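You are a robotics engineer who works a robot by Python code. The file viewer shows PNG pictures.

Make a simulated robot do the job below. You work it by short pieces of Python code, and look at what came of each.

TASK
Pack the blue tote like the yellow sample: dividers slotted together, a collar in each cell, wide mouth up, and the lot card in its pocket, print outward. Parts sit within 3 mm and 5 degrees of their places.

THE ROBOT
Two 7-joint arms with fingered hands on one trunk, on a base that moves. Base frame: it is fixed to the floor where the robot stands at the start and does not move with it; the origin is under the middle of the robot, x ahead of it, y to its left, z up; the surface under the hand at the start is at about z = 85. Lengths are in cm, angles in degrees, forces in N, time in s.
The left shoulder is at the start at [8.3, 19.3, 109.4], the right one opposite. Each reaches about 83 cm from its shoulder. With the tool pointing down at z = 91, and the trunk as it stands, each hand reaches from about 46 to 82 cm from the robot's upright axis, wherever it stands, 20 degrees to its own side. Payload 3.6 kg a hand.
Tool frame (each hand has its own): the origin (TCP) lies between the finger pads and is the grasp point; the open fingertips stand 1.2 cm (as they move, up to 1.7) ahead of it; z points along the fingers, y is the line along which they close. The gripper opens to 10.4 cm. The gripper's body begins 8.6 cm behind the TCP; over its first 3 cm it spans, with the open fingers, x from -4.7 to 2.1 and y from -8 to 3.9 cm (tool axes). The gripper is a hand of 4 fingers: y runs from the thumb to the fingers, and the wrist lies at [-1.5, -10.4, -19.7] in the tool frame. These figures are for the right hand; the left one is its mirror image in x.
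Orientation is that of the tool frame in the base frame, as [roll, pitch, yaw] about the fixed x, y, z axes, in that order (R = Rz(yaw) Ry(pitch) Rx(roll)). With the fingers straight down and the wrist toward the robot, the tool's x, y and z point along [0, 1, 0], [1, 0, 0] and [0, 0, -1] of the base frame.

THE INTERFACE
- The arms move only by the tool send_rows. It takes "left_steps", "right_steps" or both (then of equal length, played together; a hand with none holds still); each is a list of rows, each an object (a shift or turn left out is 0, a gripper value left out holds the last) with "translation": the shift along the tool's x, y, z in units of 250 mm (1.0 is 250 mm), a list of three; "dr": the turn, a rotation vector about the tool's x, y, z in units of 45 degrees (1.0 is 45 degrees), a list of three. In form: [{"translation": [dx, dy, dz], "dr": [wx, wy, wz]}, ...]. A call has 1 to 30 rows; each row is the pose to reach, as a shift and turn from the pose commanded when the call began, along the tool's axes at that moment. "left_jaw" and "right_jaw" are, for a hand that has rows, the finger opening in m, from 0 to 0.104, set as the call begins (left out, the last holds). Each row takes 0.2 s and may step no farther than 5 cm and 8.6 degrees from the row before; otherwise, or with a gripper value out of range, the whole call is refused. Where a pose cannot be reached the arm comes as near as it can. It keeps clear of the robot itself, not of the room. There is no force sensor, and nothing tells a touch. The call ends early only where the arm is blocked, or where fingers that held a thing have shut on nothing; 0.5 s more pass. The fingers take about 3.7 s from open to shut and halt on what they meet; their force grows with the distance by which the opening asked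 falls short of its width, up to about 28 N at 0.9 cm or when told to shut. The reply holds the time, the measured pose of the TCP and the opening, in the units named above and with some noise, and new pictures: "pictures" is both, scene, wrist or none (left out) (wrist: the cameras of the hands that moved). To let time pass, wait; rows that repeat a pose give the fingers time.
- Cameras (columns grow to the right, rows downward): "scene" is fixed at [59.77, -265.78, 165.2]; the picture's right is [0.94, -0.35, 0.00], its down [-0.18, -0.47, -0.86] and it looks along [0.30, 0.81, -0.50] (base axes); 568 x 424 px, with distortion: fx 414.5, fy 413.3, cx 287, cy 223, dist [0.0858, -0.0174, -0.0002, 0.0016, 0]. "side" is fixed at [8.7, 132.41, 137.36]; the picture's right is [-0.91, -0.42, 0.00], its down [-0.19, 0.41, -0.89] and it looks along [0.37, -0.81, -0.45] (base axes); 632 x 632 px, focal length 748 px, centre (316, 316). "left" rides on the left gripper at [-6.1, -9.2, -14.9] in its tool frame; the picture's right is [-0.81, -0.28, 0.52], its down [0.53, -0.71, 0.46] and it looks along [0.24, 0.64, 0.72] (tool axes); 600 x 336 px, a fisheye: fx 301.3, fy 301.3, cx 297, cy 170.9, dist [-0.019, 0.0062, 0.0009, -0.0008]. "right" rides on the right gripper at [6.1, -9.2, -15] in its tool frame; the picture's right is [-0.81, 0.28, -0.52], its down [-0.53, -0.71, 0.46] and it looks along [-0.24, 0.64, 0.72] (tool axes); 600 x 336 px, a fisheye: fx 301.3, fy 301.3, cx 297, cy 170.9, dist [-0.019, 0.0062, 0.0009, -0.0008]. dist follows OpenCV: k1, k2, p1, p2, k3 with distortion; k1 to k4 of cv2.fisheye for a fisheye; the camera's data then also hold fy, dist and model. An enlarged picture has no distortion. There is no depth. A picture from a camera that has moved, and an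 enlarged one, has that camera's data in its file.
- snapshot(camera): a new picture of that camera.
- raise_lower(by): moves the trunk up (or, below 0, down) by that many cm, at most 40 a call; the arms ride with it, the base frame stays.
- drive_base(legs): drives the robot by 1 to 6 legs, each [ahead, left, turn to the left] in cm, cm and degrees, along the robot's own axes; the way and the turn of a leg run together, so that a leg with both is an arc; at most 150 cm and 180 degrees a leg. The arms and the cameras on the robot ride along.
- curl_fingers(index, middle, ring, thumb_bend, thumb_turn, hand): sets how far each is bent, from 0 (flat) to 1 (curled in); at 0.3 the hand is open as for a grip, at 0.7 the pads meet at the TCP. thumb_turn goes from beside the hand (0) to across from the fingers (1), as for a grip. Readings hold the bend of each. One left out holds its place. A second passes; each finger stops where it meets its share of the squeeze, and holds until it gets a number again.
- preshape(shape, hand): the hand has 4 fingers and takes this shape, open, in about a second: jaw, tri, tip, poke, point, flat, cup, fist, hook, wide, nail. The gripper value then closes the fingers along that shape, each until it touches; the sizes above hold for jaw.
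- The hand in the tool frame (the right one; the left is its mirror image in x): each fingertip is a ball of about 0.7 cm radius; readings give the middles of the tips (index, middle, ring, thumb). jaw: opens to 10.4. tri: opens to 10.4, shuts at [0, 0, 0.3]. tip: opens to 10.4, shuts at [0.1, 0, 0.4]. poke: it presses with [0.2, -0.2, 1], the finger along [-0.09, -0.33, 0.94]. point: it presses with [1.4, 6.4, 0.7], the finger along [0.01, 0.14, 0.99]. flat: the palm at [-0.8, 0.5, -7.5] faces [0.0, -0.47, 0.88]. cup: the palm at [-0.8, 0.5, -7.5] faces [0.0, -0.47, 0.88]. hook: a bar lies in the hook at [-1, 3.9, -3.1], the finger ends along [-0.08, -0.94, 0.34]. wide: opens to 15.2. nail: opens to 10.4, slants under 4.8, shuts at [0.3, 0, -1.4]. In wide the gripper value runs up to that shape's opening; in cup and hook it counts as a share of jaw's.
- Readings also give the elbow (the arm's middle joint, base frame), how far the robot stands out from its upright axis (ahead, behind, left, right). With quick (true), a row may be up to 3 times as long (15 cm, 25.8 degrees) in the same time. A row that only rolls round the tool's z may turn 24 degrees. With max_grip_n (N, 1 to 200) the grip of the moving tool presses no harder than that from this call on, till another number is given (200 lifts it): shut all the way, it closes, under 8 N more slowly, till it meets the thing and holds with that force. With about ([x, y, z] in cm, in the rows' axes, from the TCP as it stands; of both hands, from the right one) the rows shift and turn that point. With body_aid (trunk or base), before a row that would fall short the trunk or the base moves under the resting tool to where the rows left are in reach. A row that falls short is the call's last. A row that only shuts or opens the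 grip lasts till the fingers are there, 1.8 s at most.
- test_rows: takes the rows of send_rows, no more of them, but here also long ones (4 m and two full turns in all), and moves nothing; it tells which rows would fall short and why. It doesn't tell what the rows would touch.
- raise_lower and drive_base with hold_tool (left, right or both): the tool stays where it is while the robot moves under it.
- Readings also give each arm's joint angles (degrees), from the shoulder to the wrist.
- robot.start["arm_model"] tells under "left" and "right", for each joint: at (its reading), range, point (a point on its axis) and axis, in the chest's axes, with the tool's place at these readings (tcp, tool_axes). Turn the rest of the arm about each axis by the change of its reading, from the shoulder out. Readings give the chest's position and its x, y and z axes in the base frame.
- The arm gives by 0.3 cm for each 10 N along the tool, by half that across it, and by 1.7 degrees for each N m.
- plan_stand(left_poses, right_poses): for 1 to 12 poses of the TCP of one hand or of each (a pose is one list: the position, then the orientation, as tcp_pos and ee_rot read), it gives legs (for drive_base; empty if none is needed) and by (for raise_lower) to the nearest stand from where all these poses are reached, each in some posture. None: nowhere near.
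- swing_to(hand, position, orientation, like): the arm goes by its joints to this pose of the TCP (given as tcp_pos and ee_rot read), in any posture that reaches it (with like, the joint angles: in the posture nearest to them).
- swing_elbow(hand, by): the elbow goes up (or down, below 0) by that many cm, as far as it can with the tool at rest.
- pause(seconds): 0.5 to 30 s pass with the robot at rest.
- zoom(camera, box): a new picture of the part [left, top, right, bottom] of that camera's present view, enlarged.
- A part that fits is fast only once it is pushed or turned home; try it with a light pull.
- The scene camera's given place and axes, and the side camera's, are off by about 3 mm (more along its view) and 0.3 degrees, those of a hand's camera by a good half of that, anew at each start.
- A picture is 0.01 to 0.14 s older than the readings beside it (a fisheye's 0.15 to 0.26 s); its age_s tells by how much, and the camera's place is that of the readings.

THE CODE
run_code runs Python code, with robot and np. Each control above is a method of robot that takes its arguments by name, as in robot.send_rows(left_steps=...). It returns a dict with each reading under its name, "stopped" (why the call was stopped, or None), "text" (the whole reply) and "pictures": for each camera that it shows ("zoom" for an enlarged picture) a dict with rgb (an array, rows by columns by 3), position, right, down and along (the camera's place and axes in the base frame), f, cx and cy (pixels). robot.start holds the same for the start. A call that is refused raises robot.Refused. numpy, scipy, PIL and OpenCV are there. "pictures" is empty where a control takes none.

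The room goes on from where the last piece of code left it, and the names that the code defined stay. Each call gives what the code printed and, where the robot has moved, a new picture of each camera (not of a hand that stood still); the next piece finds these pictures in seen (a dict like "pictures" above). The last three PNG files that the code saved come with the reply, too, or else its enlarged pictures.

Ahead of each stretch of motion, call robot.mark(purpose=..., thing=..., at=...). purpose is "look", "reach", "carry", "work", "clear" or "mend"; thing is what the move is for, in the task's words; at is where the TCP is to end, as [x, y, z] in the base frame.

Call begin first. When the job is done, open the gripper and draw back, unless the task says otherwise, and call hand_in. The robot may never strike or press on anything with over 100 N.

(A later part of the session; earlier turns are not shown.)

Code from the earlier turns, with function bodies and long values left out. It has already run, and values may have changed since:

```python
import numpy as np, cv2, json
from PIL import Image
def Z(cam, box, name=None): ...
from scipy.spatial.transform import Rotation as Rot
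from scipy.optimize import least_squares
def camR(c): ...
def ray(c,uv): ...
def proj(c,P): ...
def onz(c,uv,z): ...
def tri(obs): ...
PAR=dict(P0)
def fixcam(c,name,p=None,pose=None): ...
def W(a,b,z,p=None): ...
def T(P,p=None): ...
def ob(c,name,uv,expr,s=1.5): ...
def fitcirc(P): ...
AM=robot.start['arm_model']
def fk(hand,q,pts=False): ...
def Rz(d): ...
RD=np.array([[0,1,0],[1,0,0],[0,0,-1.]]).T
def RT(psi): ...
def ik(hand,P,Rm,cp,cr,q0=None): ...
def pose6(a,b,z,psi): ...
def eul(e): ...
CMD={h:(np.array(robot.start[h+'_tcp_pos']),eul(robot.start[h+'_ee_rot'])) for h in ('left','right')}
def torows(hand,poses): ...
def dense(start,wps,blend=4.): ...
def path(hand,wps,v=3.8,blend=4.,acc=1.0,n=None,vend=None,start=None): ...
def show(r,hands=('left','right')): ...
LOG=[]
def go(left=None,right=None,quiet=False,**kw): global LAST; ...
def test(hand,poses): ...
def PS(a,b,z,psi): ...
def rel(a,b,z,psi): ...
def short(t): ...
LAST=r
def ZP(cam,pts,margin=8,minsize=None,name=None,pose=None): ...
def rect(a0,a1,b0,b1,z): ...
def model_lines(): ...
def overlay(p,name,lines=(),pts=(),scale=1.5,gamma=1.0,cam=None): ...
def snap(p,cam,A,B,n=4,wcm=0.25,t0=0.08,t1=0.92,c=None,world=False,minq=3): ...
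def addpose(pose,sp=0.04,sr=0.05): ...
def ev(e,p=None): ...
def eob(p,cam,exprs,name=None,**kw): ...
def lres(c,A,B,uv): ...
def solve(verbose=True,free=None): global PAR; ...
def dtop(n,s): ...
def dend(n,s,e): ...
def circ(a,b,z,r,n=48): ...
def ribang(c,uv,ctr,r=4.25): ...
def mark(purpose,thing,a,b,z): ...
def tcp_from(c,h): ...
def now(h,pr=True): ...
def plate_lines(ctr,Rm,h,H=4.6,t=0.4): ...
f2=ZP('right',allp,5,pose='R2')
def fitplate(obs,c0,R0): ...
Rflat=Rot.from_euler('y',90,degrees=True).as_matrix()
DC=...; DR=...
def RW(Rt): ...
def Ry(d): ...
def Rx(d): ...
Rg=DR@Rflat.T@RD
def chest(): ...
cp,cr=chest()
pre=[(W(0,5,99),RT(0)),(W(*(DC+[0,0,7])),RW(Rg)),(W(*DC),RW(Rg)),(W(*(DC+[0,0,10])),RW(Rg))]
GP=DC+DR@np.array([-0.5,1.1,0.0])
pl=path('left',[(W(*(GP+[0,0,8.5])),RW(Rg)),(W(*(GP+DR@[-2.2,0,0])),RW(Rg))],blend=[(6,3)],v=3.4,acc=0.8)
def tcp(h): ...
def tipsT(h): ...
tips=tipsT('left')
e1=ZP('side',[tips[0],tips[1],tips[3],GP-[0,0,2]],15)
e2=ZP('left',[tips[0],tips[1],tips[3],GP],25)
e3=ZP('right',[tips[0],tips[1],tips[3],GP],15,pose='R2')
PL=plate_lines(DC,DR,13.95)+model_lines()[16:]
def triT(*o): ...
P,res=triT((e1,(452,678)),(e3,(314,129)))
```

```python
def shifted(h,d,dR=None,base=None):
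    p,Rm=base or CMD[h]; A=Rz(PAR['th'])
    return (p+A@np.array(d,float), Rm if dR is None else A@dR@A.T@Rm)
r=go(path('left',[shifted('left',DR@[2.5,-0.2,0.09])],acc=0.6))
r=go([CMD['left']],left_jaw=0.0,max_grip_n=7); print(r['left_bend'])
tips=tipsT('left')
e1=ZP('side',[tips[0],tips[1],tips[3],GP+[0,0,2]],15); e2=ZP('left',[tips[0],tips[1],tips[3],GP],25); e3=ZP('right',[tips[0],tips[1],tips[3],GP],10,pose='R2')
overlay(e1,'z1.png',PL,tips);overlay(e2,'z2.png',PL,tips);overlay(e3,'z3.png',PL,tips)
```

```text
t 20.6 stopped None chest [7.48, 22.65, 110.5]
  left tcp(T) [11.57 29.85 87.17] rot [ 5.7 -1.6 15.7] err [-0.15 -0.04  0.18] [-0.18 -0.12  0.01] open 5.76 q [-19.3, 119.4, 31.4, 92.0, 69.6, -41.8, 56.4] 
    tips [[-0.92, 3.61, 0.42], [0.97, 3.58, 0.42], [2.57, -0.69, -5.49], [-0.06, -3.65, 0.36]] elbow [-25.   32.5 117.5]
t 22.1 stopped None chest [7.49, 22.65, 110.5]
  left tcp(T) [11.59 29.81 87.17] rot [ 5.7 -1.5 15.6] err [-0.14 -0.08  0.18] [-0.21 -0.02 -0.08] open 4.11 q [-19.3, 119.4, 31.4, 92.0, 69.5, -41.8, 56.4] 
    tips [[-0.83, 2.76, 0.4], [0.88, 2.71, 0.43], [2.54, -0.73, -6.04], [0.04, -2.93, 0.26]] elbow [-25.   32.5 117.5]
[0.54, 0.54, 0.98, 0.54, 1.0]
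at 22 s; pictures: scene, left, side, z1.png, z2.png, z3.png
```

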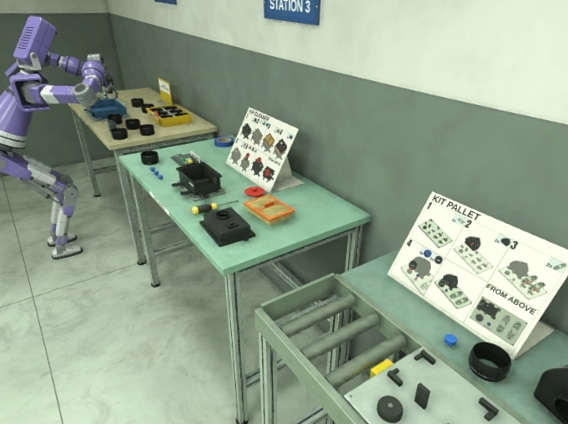

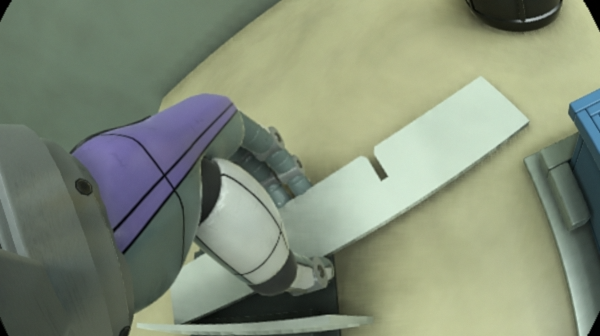

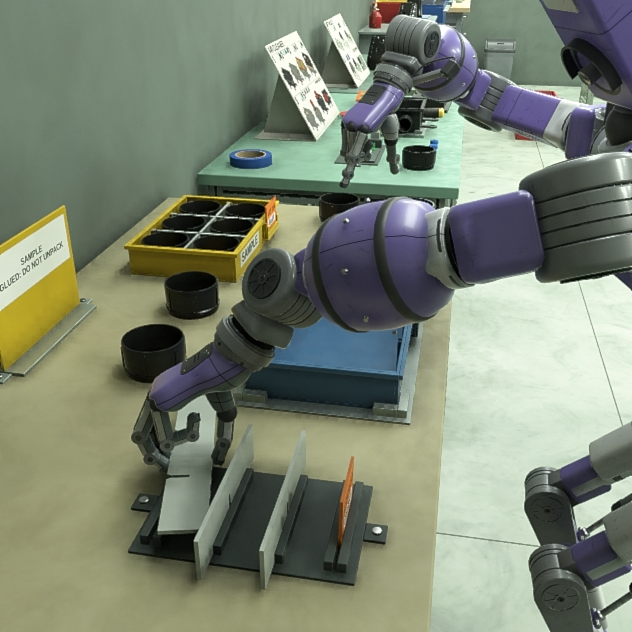

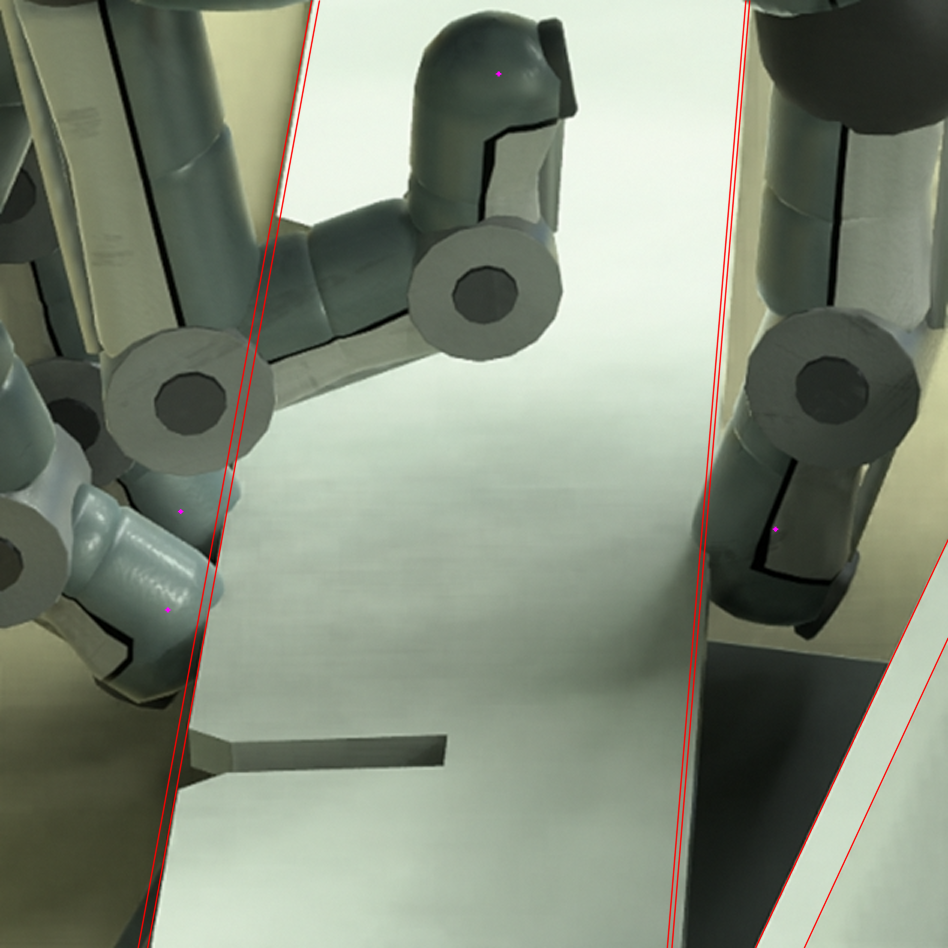

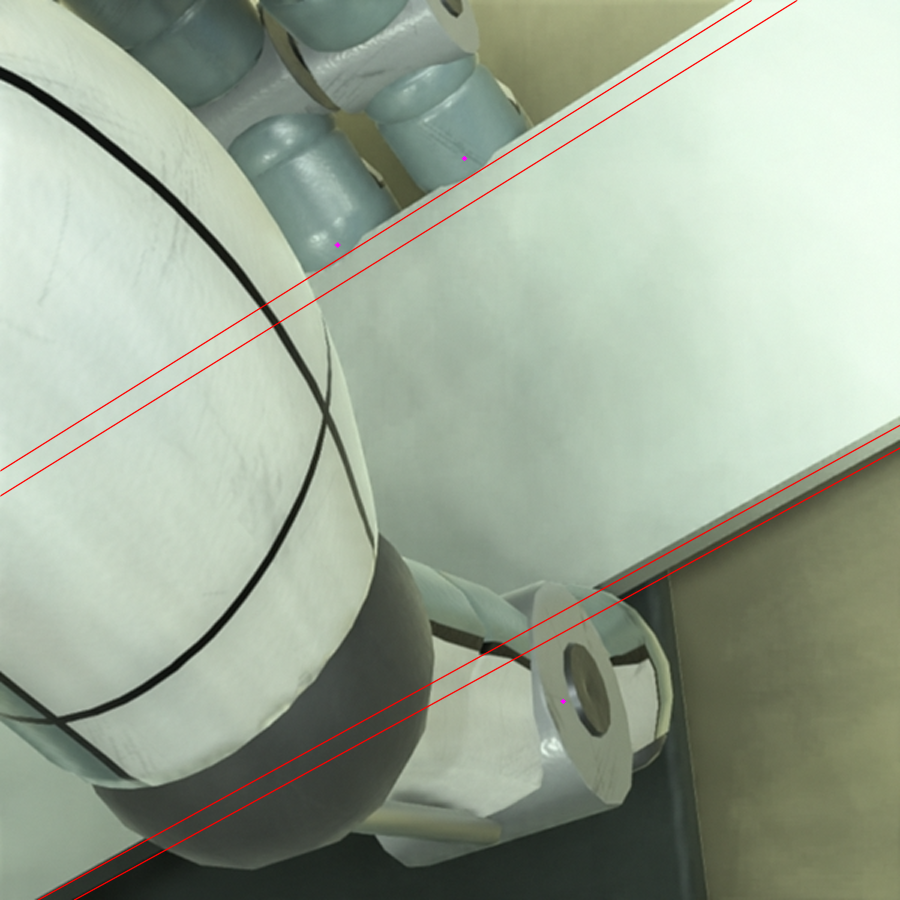

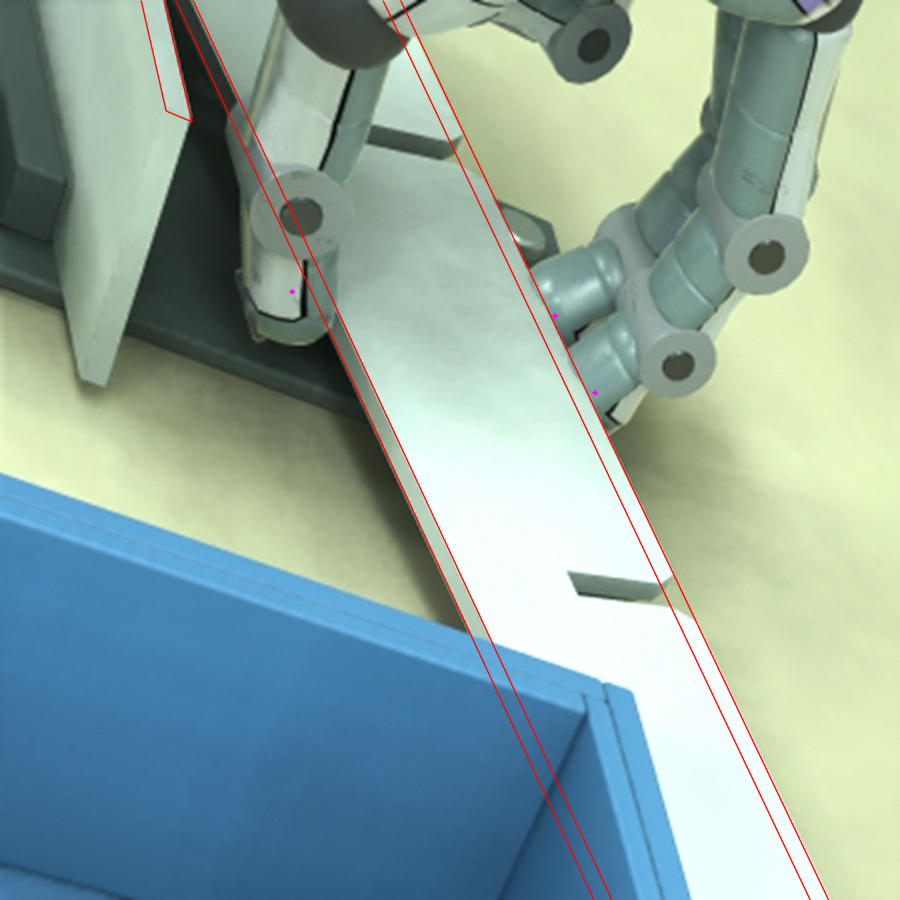

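```python
BX=[280,50,540,310]
h0=Z('left',BX)
r=go(path('left',[shifted('left',[0.15,0,1.3])],acc=0.5))
h1=Z('left',BX)
def cmp(a,b,name):
    ga=cv2.cvtColor(a['rgb'],cv2.COLOR_RGB2GRAY); gb=cv2.cvtColor(b['rgb'],cv2.COLOR_RGB2GRAY)
    Image.fromarray(cv2.resize(np.dstack([ga,gb,gb]),None,fx=1.5,fy=1.5)).save(name)
cmp(h0,h1,'z1.png'); e1=Z('side',[110,370,280,550],'z2.png')
```

```text
t 23.0 stopped None chest [7.49, 22.66, 110.5]
  left tcp(T) [11.71 29.86 88.29] rot [ 5.7 -1.4 15.8] err [-0.17 -0.03  0.  ] [-0.23  0.07  0.13] open 4.22 q [-17.9, 119.5, 31.6, 91.8, 71.3, -42.9, 54.7] 
    tips [[-0.83, 2.76, 0.4], [0.88, 2.71, 0.43], [2.49, -0.51, -6.51], [0.01, -3.03, 0.37]] elbow [-25.2  32.3 117.9]
at 23 s; pictures: scene, left, side, z1.png, z2.png
```

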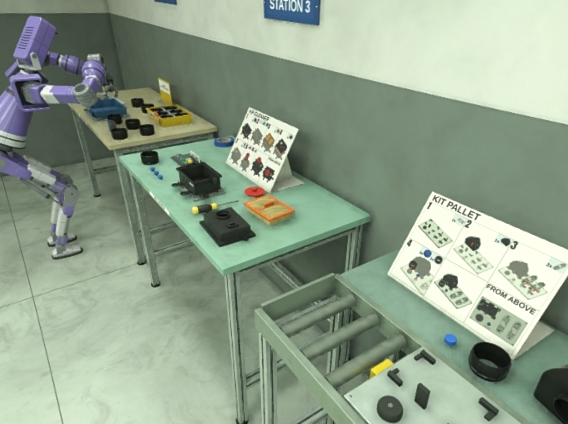

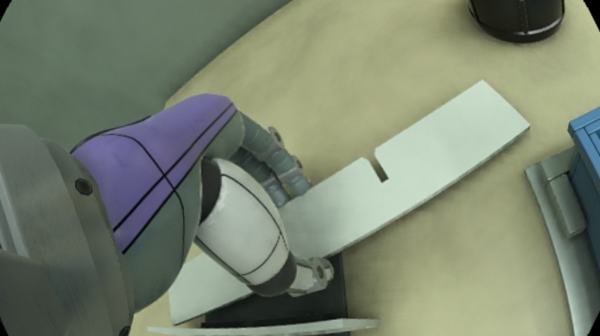

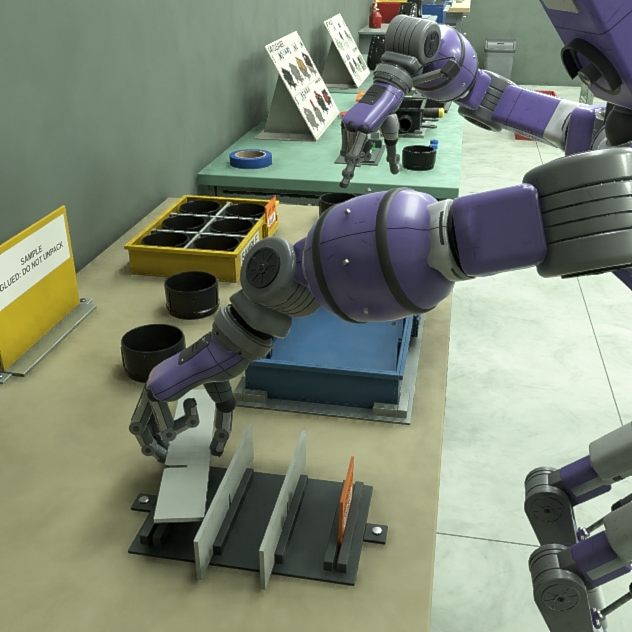

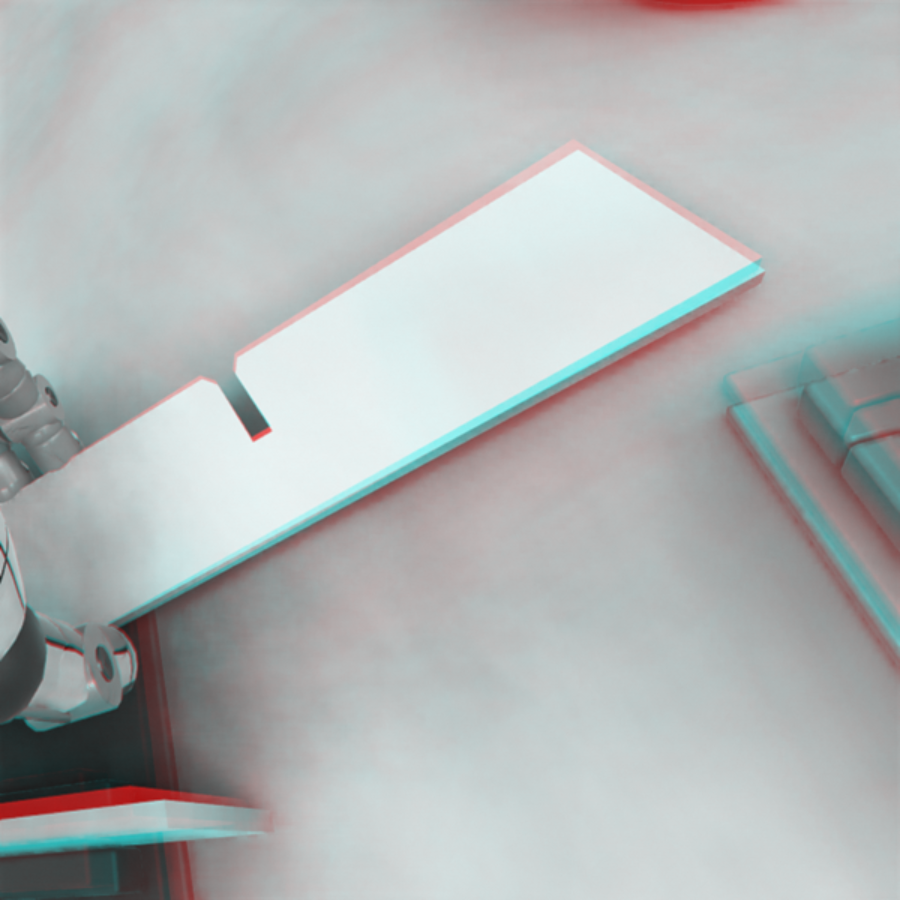

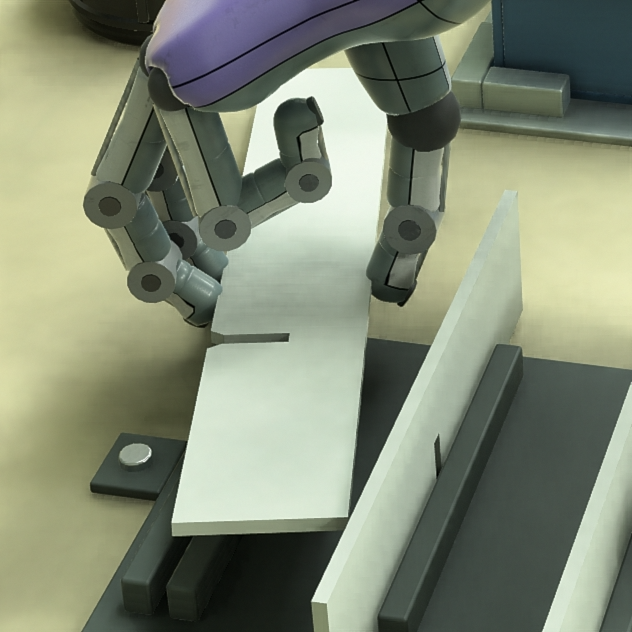

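```python
r=robot.pause(seconds=1.2); LAST=r; show(r,['left']); print(r['left_bend'])
h2=Z('left',BX); cmp(h1,h2,'z1.png'); e1b=Z('side',[110,370,280,550]); cmp(e1,e1b,'z2.png')
```

```text
t 24.2 stopped None chest [7.49, 22.66, 110.5]
  left tcp(T) [11.71 29.85 88.26] rot [ 5.7 -1.5 15.7] err [-0.17 -0.04 -0.03] [-0.21 -0.02  0.02] open 4.22 q [-17.9, 119.5, 31.6, 91.8, 71.3, -42.9, 54.7] 
    tips [[-0.83, 2.76, 0.4], [0.88, 2.71, 0.43], [2.49, -0.51, -6.51], [0.01, -3.03, 0.37]] elbow [-25.2  32.3 117.9]
[0.55, 0.55, 1.0, 0.54, 1.0]
at 24 s; pictures: scene, side, z1.png, z2.png
```

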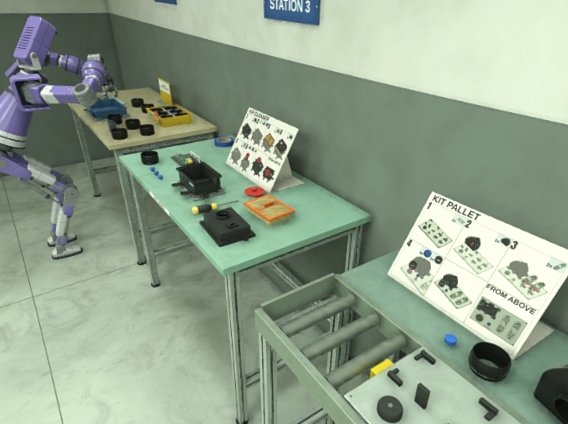

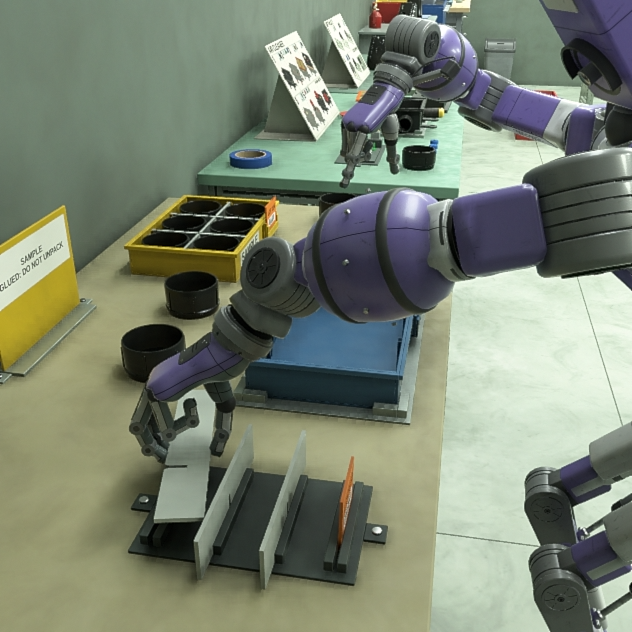

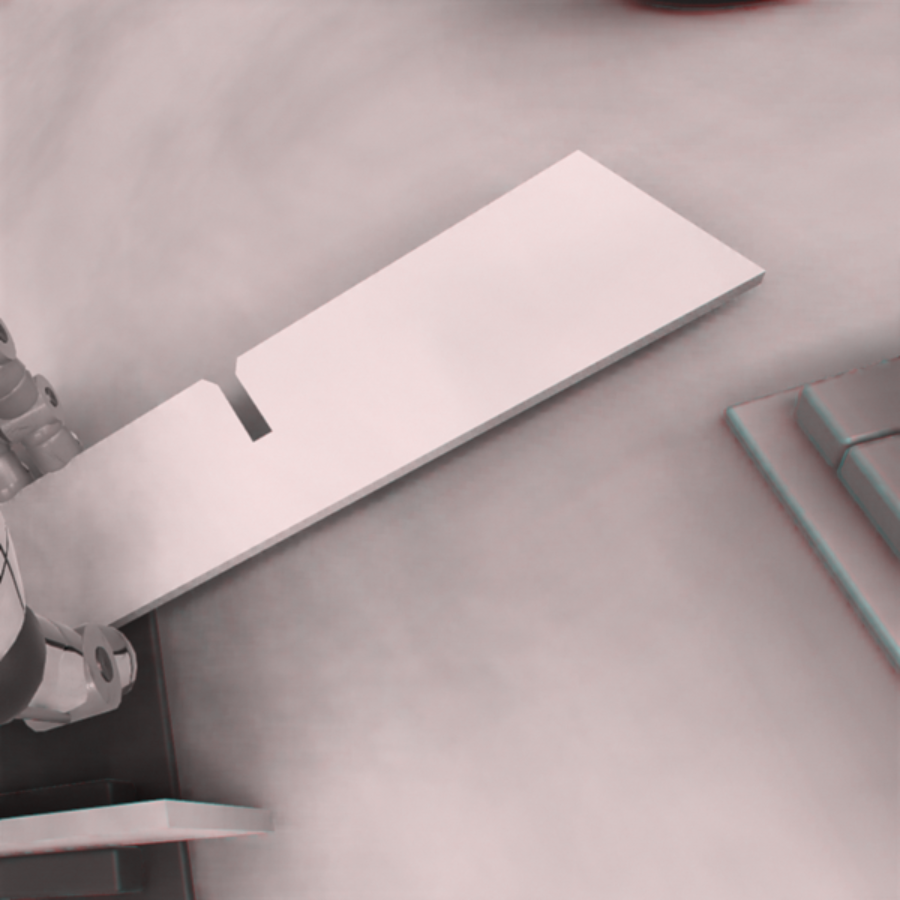

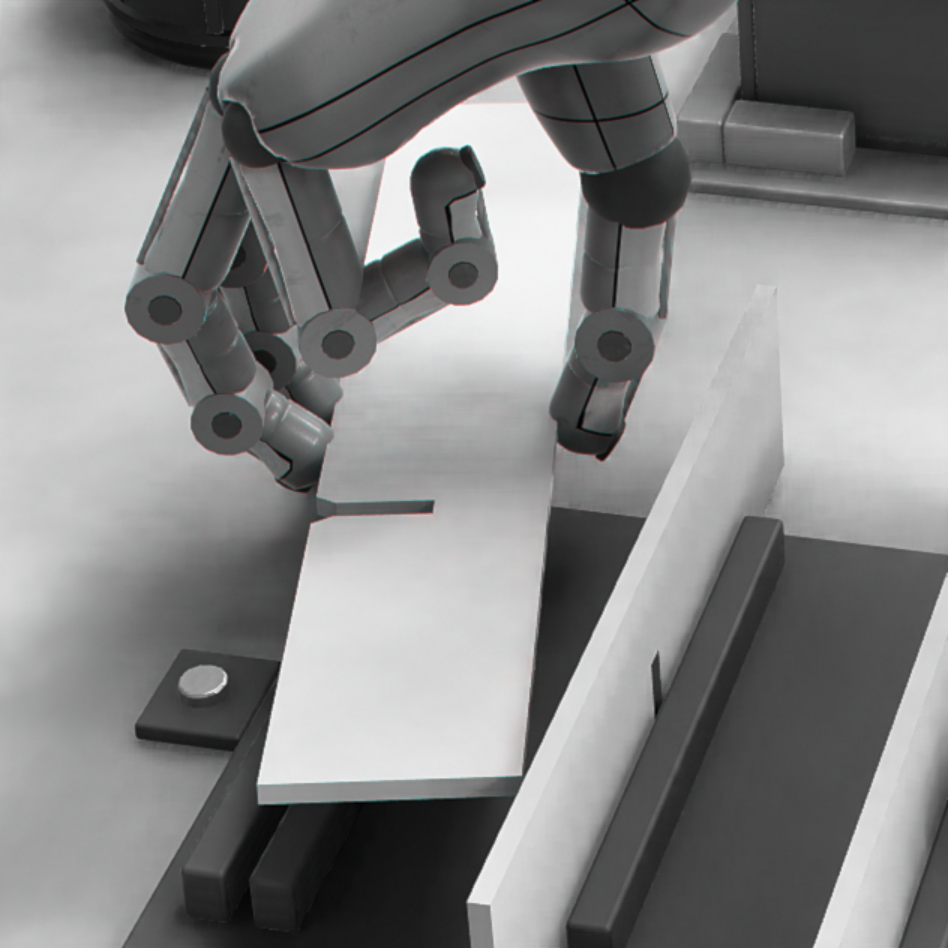

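```python
def follow(hand,poses,q=None):
    cp,cr=chest(); q=np.array(q if q is not None else LAST[hand+'_joint angles'],float); rg=np.array(AM[hand]['range']); out=[]
    for P,Rm in poses:
        Pc=cr.T@(P-cp); Rc=cr.T@Rm; q0=np.clip(q,rg[:,0]+.01,rg[:,1]-.01)
        def f(x):
            p,r=fk(hand,x); return np.r_[p-Pc,20*Rot.from_matrix(r.T@Rc).as_rotvec(),0.01*(x-q0)]
        s=least_squares(f,q0,bounds=(rg[:,0],rg[:,1]),max_nfev=20); q=s.x
        Pj=cp+fk(hand,q,True)[2]@cr.T; out.append((q.round(),T(Pj[3]).round(1),T(Pj[5]).round(1),T(Pj[6]).round(1),round(np.linalg.norm(s.fun[:6]),2)))
    return out
HP=np.array([9,1.1,108.]); Rh=Ry(-90)@RD
pl=path('left',[shifted('left',[0.8,0,7.5]),(W(*HP),RW(Rh))],blend=[(3,8)],v=3.2,acc=0.6)
print(len(pl),short(test('left',pl)))
for o in follow('left',pl)[::-1][::3][::-1]: print(o)
pr=path('right',[(W(9,-6,115),RW(Rx(12)@RD))]); print(short(test('right',pr+[(W(9,-2,109),RW(Rx(12)@RD)),(W(9,-8,109),RW(Rx(12)@RD)),(W(0,-2,96),RW(Rx(12)@RD)),(W(0,-2,89),RW(Rx(12)@RD))])))
```

```text
26 every row is in reach
(array([-16., 120.,  32.,  91.,  73., -44.,  53.]), array([-25.2,  32.2, 118.4]), array([  1.6,  26.4, 109.2]), array([  4.8,  27.8, 104.9]), np.float64(0.0))
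(array([-10., 119.,  34.,  93.,  75., -49.,  50.]), array([-26.5,  32.3, 119.9]), array([  1.1,  25.5, 114.3]), array([  4.5,  26.9, 110.2]), np.float64(0.0))
(array([ -6., 112.,  36., 109.,  52., -50.,  69.]), array([-29.3,  34.1, 118.3]), array([ -3.7,  21.4, 113.7]), array([  0.6,  22.6, 110.5]), np.float64(0.01))
(array([-10., 108.,  39., 122.,  27., -55.,  87.]), array([-30.2,  34.9, 116.3]), array([ -7.7,  17.3, 111.3]), array([ -2.7,  18.4, 109.3]), np.float64(0.01))
(array([-17., 109.,  42., 131.,   4., -63., 103.]), array([-29. ,  34.7, 115.5]), array([-10.6,  13.6, 108.2]), array([ -5.2,  14.4, 107.5]), np.float64(0.01))
(array([-26., 115.,  44., 135., -17., -76., 115.]), array([-25.6,  33.3, 115.3]), array([-12.1,  10. , 104.7]), array([ -6.7,  10.6, 105.4]), np.float64(0.01))
(array([-35., 124.,  45., 134., -33., -91., 120.]), array([-21.1,  30.5, 114.8]), array([-12.2,   6.5, 101.2]), array([ -7.1,   6.8, 103.2]), np.float64(0.0))
(array([ -40.,  133.,   46.,  130.,  -44., -101.,  120.]), array([-17.3,  27.3, 113.9]), array([-11.3,   3.6,  98.4]), array([ -6.7,   3.7, 101.4]), np.float64(0.0))
(array([ -42.,  136.,   46.,  128.,  -48., -104.,  120.]), array([-16.2,  26.1, 113.6]), array([-10.7,   2.6,  97.5]), array([ -6.3,   2.6, 100.9]), np.float64(0.0))
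every row is in reach
at 24 s; pictures: scene, side
```

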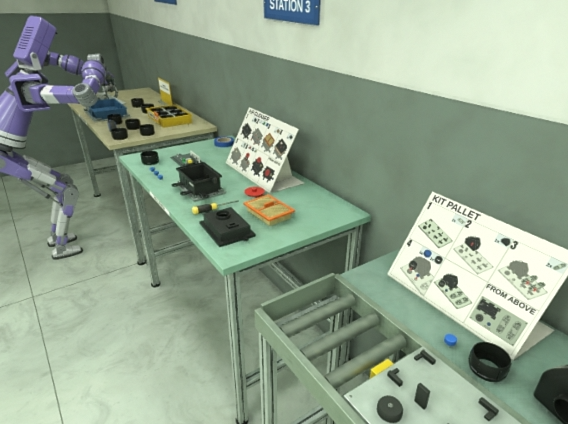

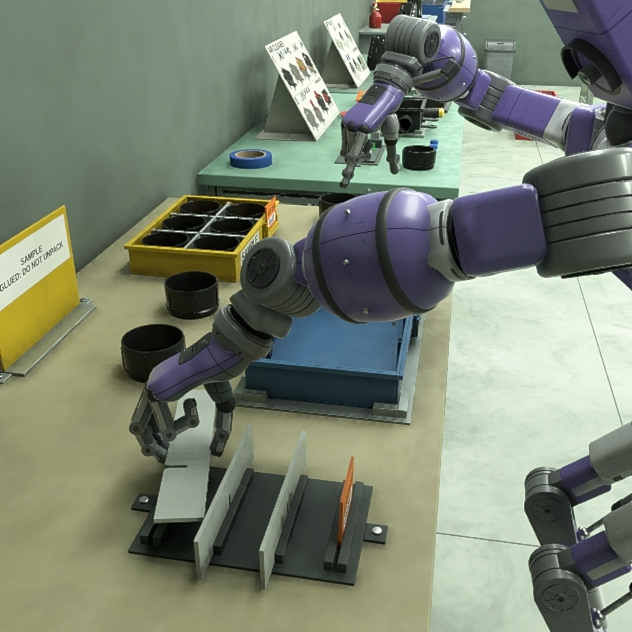

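```python
HP=np.array([9,1.1,110.5]); HY=-8; Rh=Rz(HY)@Ry(-90)@RD
pl=path('left',[shifted('left',[0.8,0,7.5]),(W(*HP),RW(Rh))],blend=[(3,8)],v=3.2,acc=0.6)
t_=short(test('left',pl)); print(len(pl),t_, follow('left',pl)[-1])
Rr=Rz(HY)@Rx(12)@RD
t2=short(test('right',[(W(8,-8,117),RW(Rr)),(W(8.6,-2,115),RW(Rr)),(W(8.6,-2,111.5),RW(Rr))])); print(t2)
if t_.startswith('every') and t2.startswith('every'):
    mark('mend','long divider',*HP)
    r=go(pl); h3=Z('left',BX); cmp(h2,h3,'z1.png')
```

```text
26 every row is in reach (array([-40., 127.,  49., 130., -52., -91., 125.]), array([-19.2,  29.2, 113.8]), array([-10.3,   5.3, 100. ]), array([ -6. ,   4.7, 103.4]), np.float64(0.0))
every row is in reach
t 29.9 stopped None chest [7.49, 22.65, 110.5]
  left tcp(T) [  8.95   1.11 110.75] rot [-26.6 -89.8  18.4] err [-0.05  0.01  0.25] [-0.07  0.21 -0.19] open 4.19 q [-37.9, 128.1, 47.5, 129.8, -50.6, -91.2, 125.3] 
    tips [[-0.83, 2.76, 0.4], [0.88, 2.71, 0.43], [2.53, -0.43, -6.55], [0.01, -3.03, 0.37]] elbow [-19.1  29.2 114.3]
at 30 s; pictures: scene, left, side, z1.png
```

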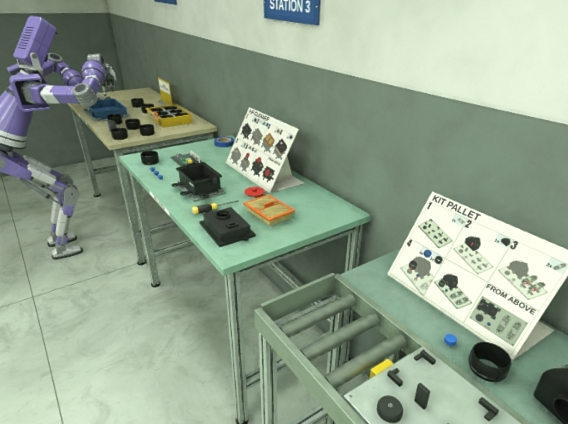

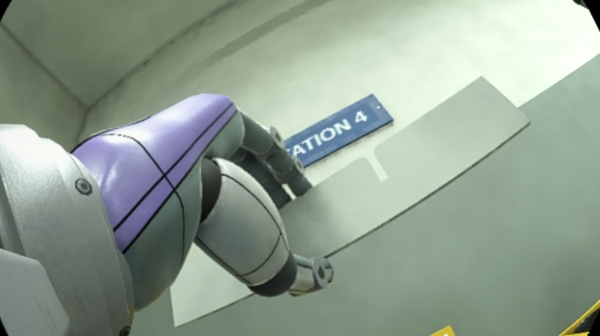

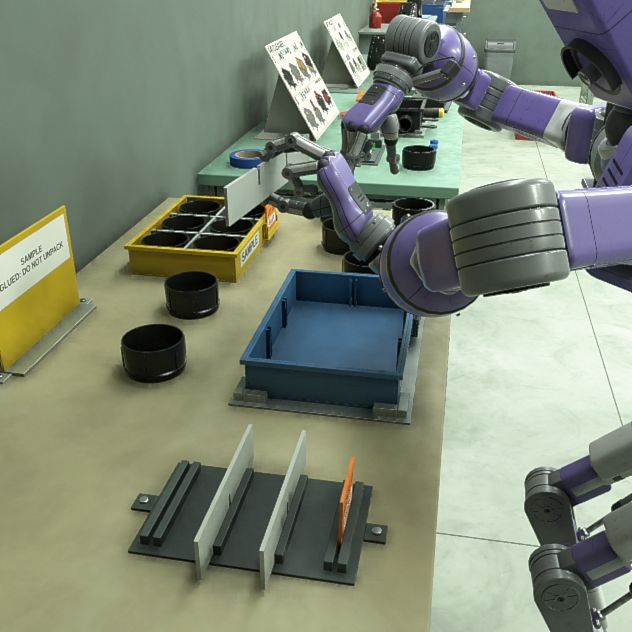

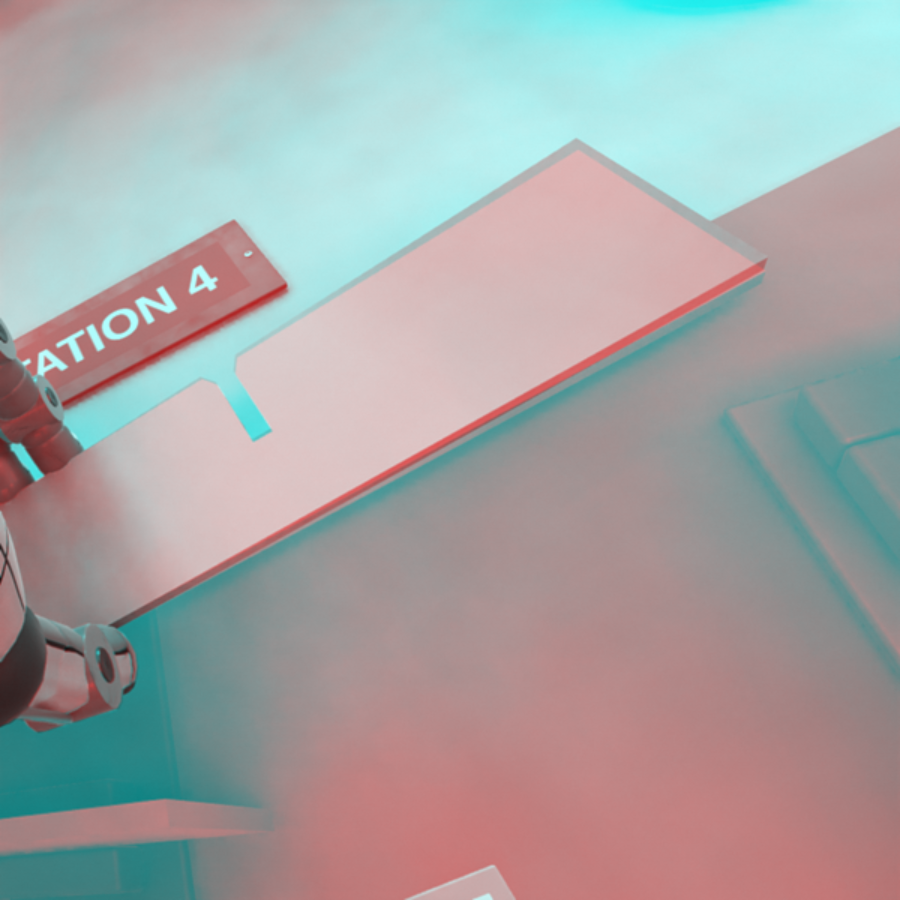

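```python
def box_edges(h,H=4.6,t=0.4):
    d=np.array([t/2,h,H/2]); E=[]
    for ax in range(3):
        o=[i for i in range(3) if i!=ax]
        for s1_ in (-1,1):
            for s2_ in (-1,1):
                A=np.zeros(3);A[o[0]]=s1_*d[o[0]];A[o[1]]=s2_*d[o[1]];B=A.copy();A[ax]=-d[ax];B[ax]=d[ax]
                n1=np.zeros(3);n1[o[0]]=s1_;n2=np.zeros(3);n2[o[1]]=s2_;E.append((A,B,n1,n2,ax))
    return E
def autoplate(pics,c0,R0,h,H=4.6,t=0.4,wins=(0.5,0.3,0.18,0.12),names=('z1.png','z2.png','z3.png'),extra=(),cams=None,pts=()):
    cams=cams or [fixcam(p,p['cam']) for p in pics]; c0=np.array(c0,float); E=box_edges(h,H,t)
    for w in wins:
        M=[]
        for ip,(p,c) in enumerate(zip(pics,cams)):
            o=R0.T@(T(c['position'])-c0)
            for A,B,n1,n2,ax in E:
                if ((o-A)@n1>0)==((o-A)@n2>0): continue
                s=snap(p,p['cam'],c0+R0@A,c0+R0@B,n={0:1,1:25,2:5}[ax],wcm=w,c=c,t0=0.5 if ax==0 else (0.03 if ax==1 else .15),t1=0.5 if ax==0 else (0.97 if ax==1 else .85),minq=2)
                if s: M.append((ip,A,B,np.array([x[0] for x in s]),np.array([x[1] for x in s])))
        def f(x):
            Rm=Rot.from_rotvec(x[3:]).as_matrix()@R0; out=[]
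            for ip,A,B,uv,sc in M:
                c=cams[ip]; a=W(*(x[:3]+Rm@A))-c['position']; b=W(*(x[:3]+Rm@B))-c['position']; l=camR(c)@np.cross(a,b)
                out.append(((uv[:,0]-c['cx'])*l[0]+(uv[:,1]-c['cy'])*l[1]+c['f']*l[2])/np.hypot(l[0],l[1])/sc)
            return np.concatenate(out+[0.02*(x[:3]-c0),0.2*x[3:]])
        s=least_squares(f,np.r_[c0,0,0,0],loss='cauchy',f_scale=w/5); c0=s.x[:3]; R0=Rot.from_rotvec(s.x[3:]).as_matrix()@R0
    print('ctr',c0.round(2),'rot xyz',Rot.from_matrix(R0).as_euler('xyz',degrees=True).round(2),'med res',np.median(np.abs(s.fun)).round(3),len(s.fun))
    for p,n in zip(pics,names):
        if n: overlay(p,n,plate_lines(c0,R0,h,H,t)+list(extra),pts)
    return c0,R0
c0=T(tcp('left')[0])+Rz(HY)@[0.3,-1.07,0]; R0=Rz(HY)
cs_=[c0+R0@[0,y,z] for y in(-14,14) for z in(-2.3,2.3)]
e1=ZP('side',cs_,10); e2=ZP('left',cs_[:2]+[c0+[0,4,0]],10); e3=ZP('scene',cs_,5); e4=ZP('left',cs_[2:]+[c0+[0,4,0]],10)
PC,PR=autoplate([e1,e2,e3,e4],c0,R0,13.95,pts=tipsT('left'))
print([ (PR.T@(t-PC)).round(2) for t in tipsT('left')])
```

```text
ctr [  8.99   0.15 110.62] rot xyz [-0.04  0.58 -7.8 ] med res 0.02 141
[array([0.21, 0.11, 2.89]), array([0.25, 1.82, 2.84]), array([-6.7 ,  3.51, -0.35]), array([ 0.22,  0.94, -2.9 ])]
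at 30 s; pictures: z1.png, z2.png, z3.png
```

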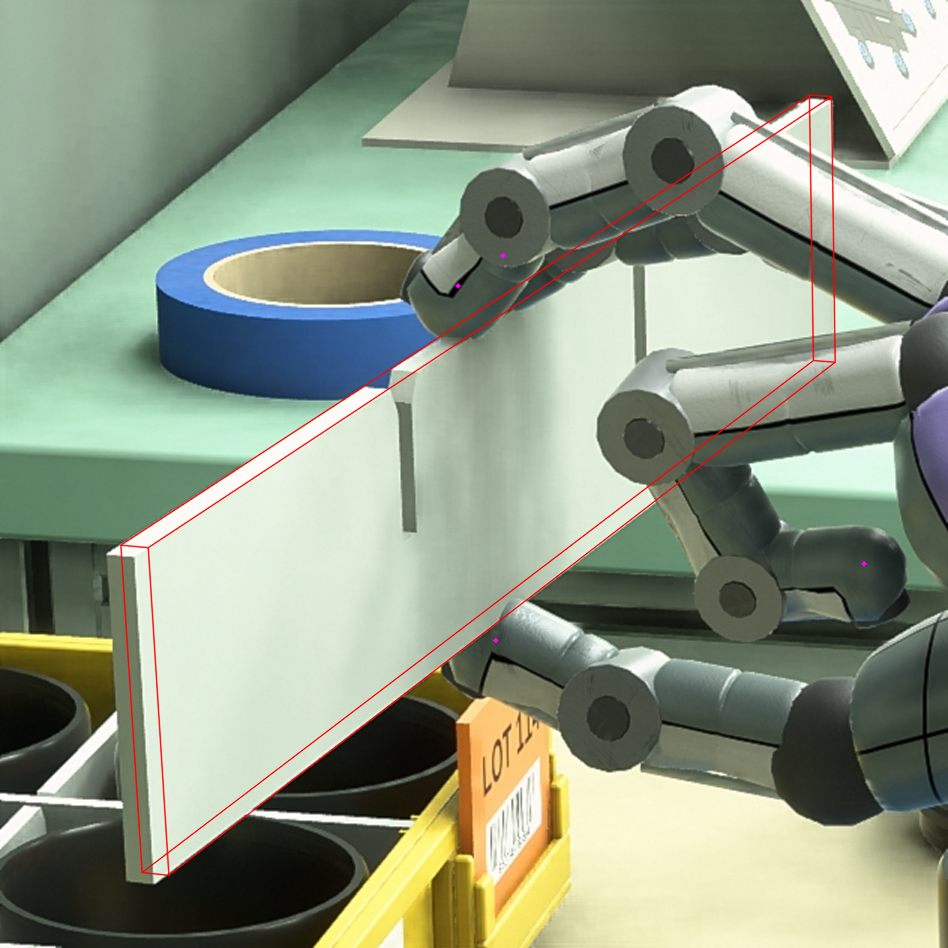

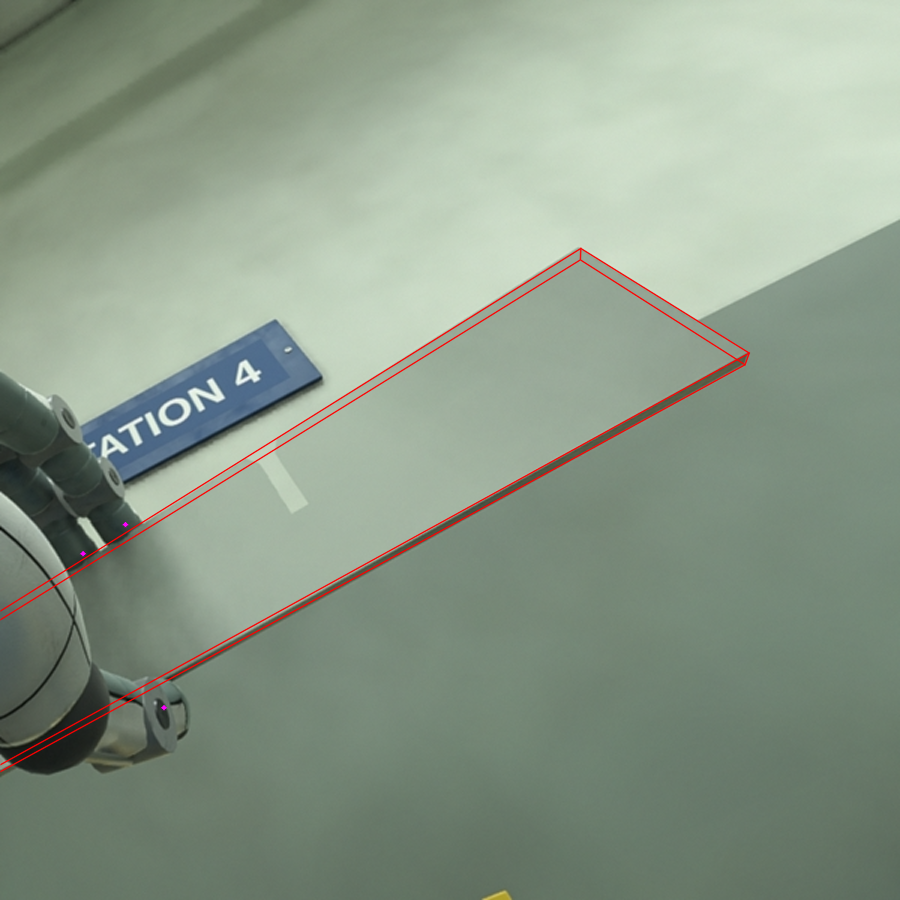

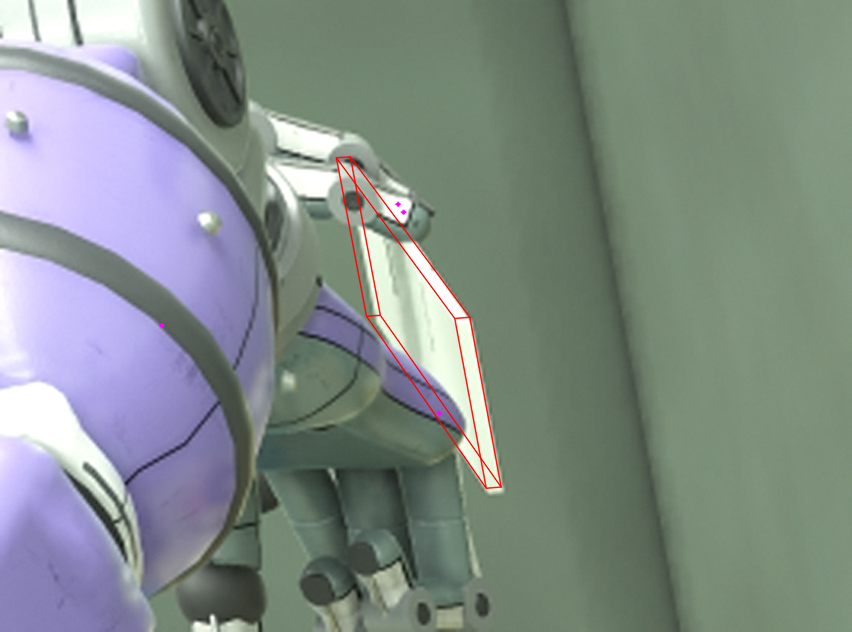

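```python
Rr=PR@Rx(12)@RD
GR=PC+PR@[0.03,-1.8,1.05]
pre=GR+PR@[0,-1.3,3.3]
mark('mend','long divider',*GR)
pr=path('right',[(W(3,-23,116),RW(Rz(25)@Rx(6)@RD)),(W(*(pre+[0,-4,3])),RW(Rr)),(W(*pre),RW(Rr))],blend=[(9,9),(4,2)],v=3.8,acc=0.9)
t_=short(test('right',pr+[(W(*GR),RW(Rr))])); print(len(pr),t_)
if t_.startswith('every'):
    r=robot.preshape(shape='tri',hand='right')
    r=go(right=pr,right_jaw=0.016)
    tips=tipsT('right'); now('right')
    e1=ZP('side',cs_+[PC+[0,0,9]],10); e2=ZP('right',cs_[2:]+[PC+[0,-5,0]],10); e3=ZP('left',[PC+[0,-14,0],PC+[0,2,0],PC+[0,0,9]],10)
    for p,n in zip((e1,e2,e3),('z1.png','z2.png','z3.png')): overlay(p,n,plate_lines(PC,PR,13.95),tips)
```

```text
17 every row is in reach
t 34.6 stopped None chest [7.33, 22.78, 110.62]
  right tcp(T) [  8.62  -2.83 115.05] rot [12.2  0.6 -7.8] err [-0.02  0.09  0.08] [ 0.24 -0.03  0.03] open 1.54 q [147.1, 3.6, -76.3, 72.2, 75.1, -93.0, 79.1] 
    tips [[0.73, 1.38, 0.39], [-0.91, 1.51, 0.47], [-2.54, -0.74, -5.44], [-0.04, -1.66, 0.34]] elbow [-11.8 -32.  122.7]
right now [  8.67  -2.68 114.96] [11.99  0.5  -7.64] cmd [  8.64  -2.92 114.97]
at 35 s; pictures: scene, right, side, z1.png, z2.png, z3.png
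```

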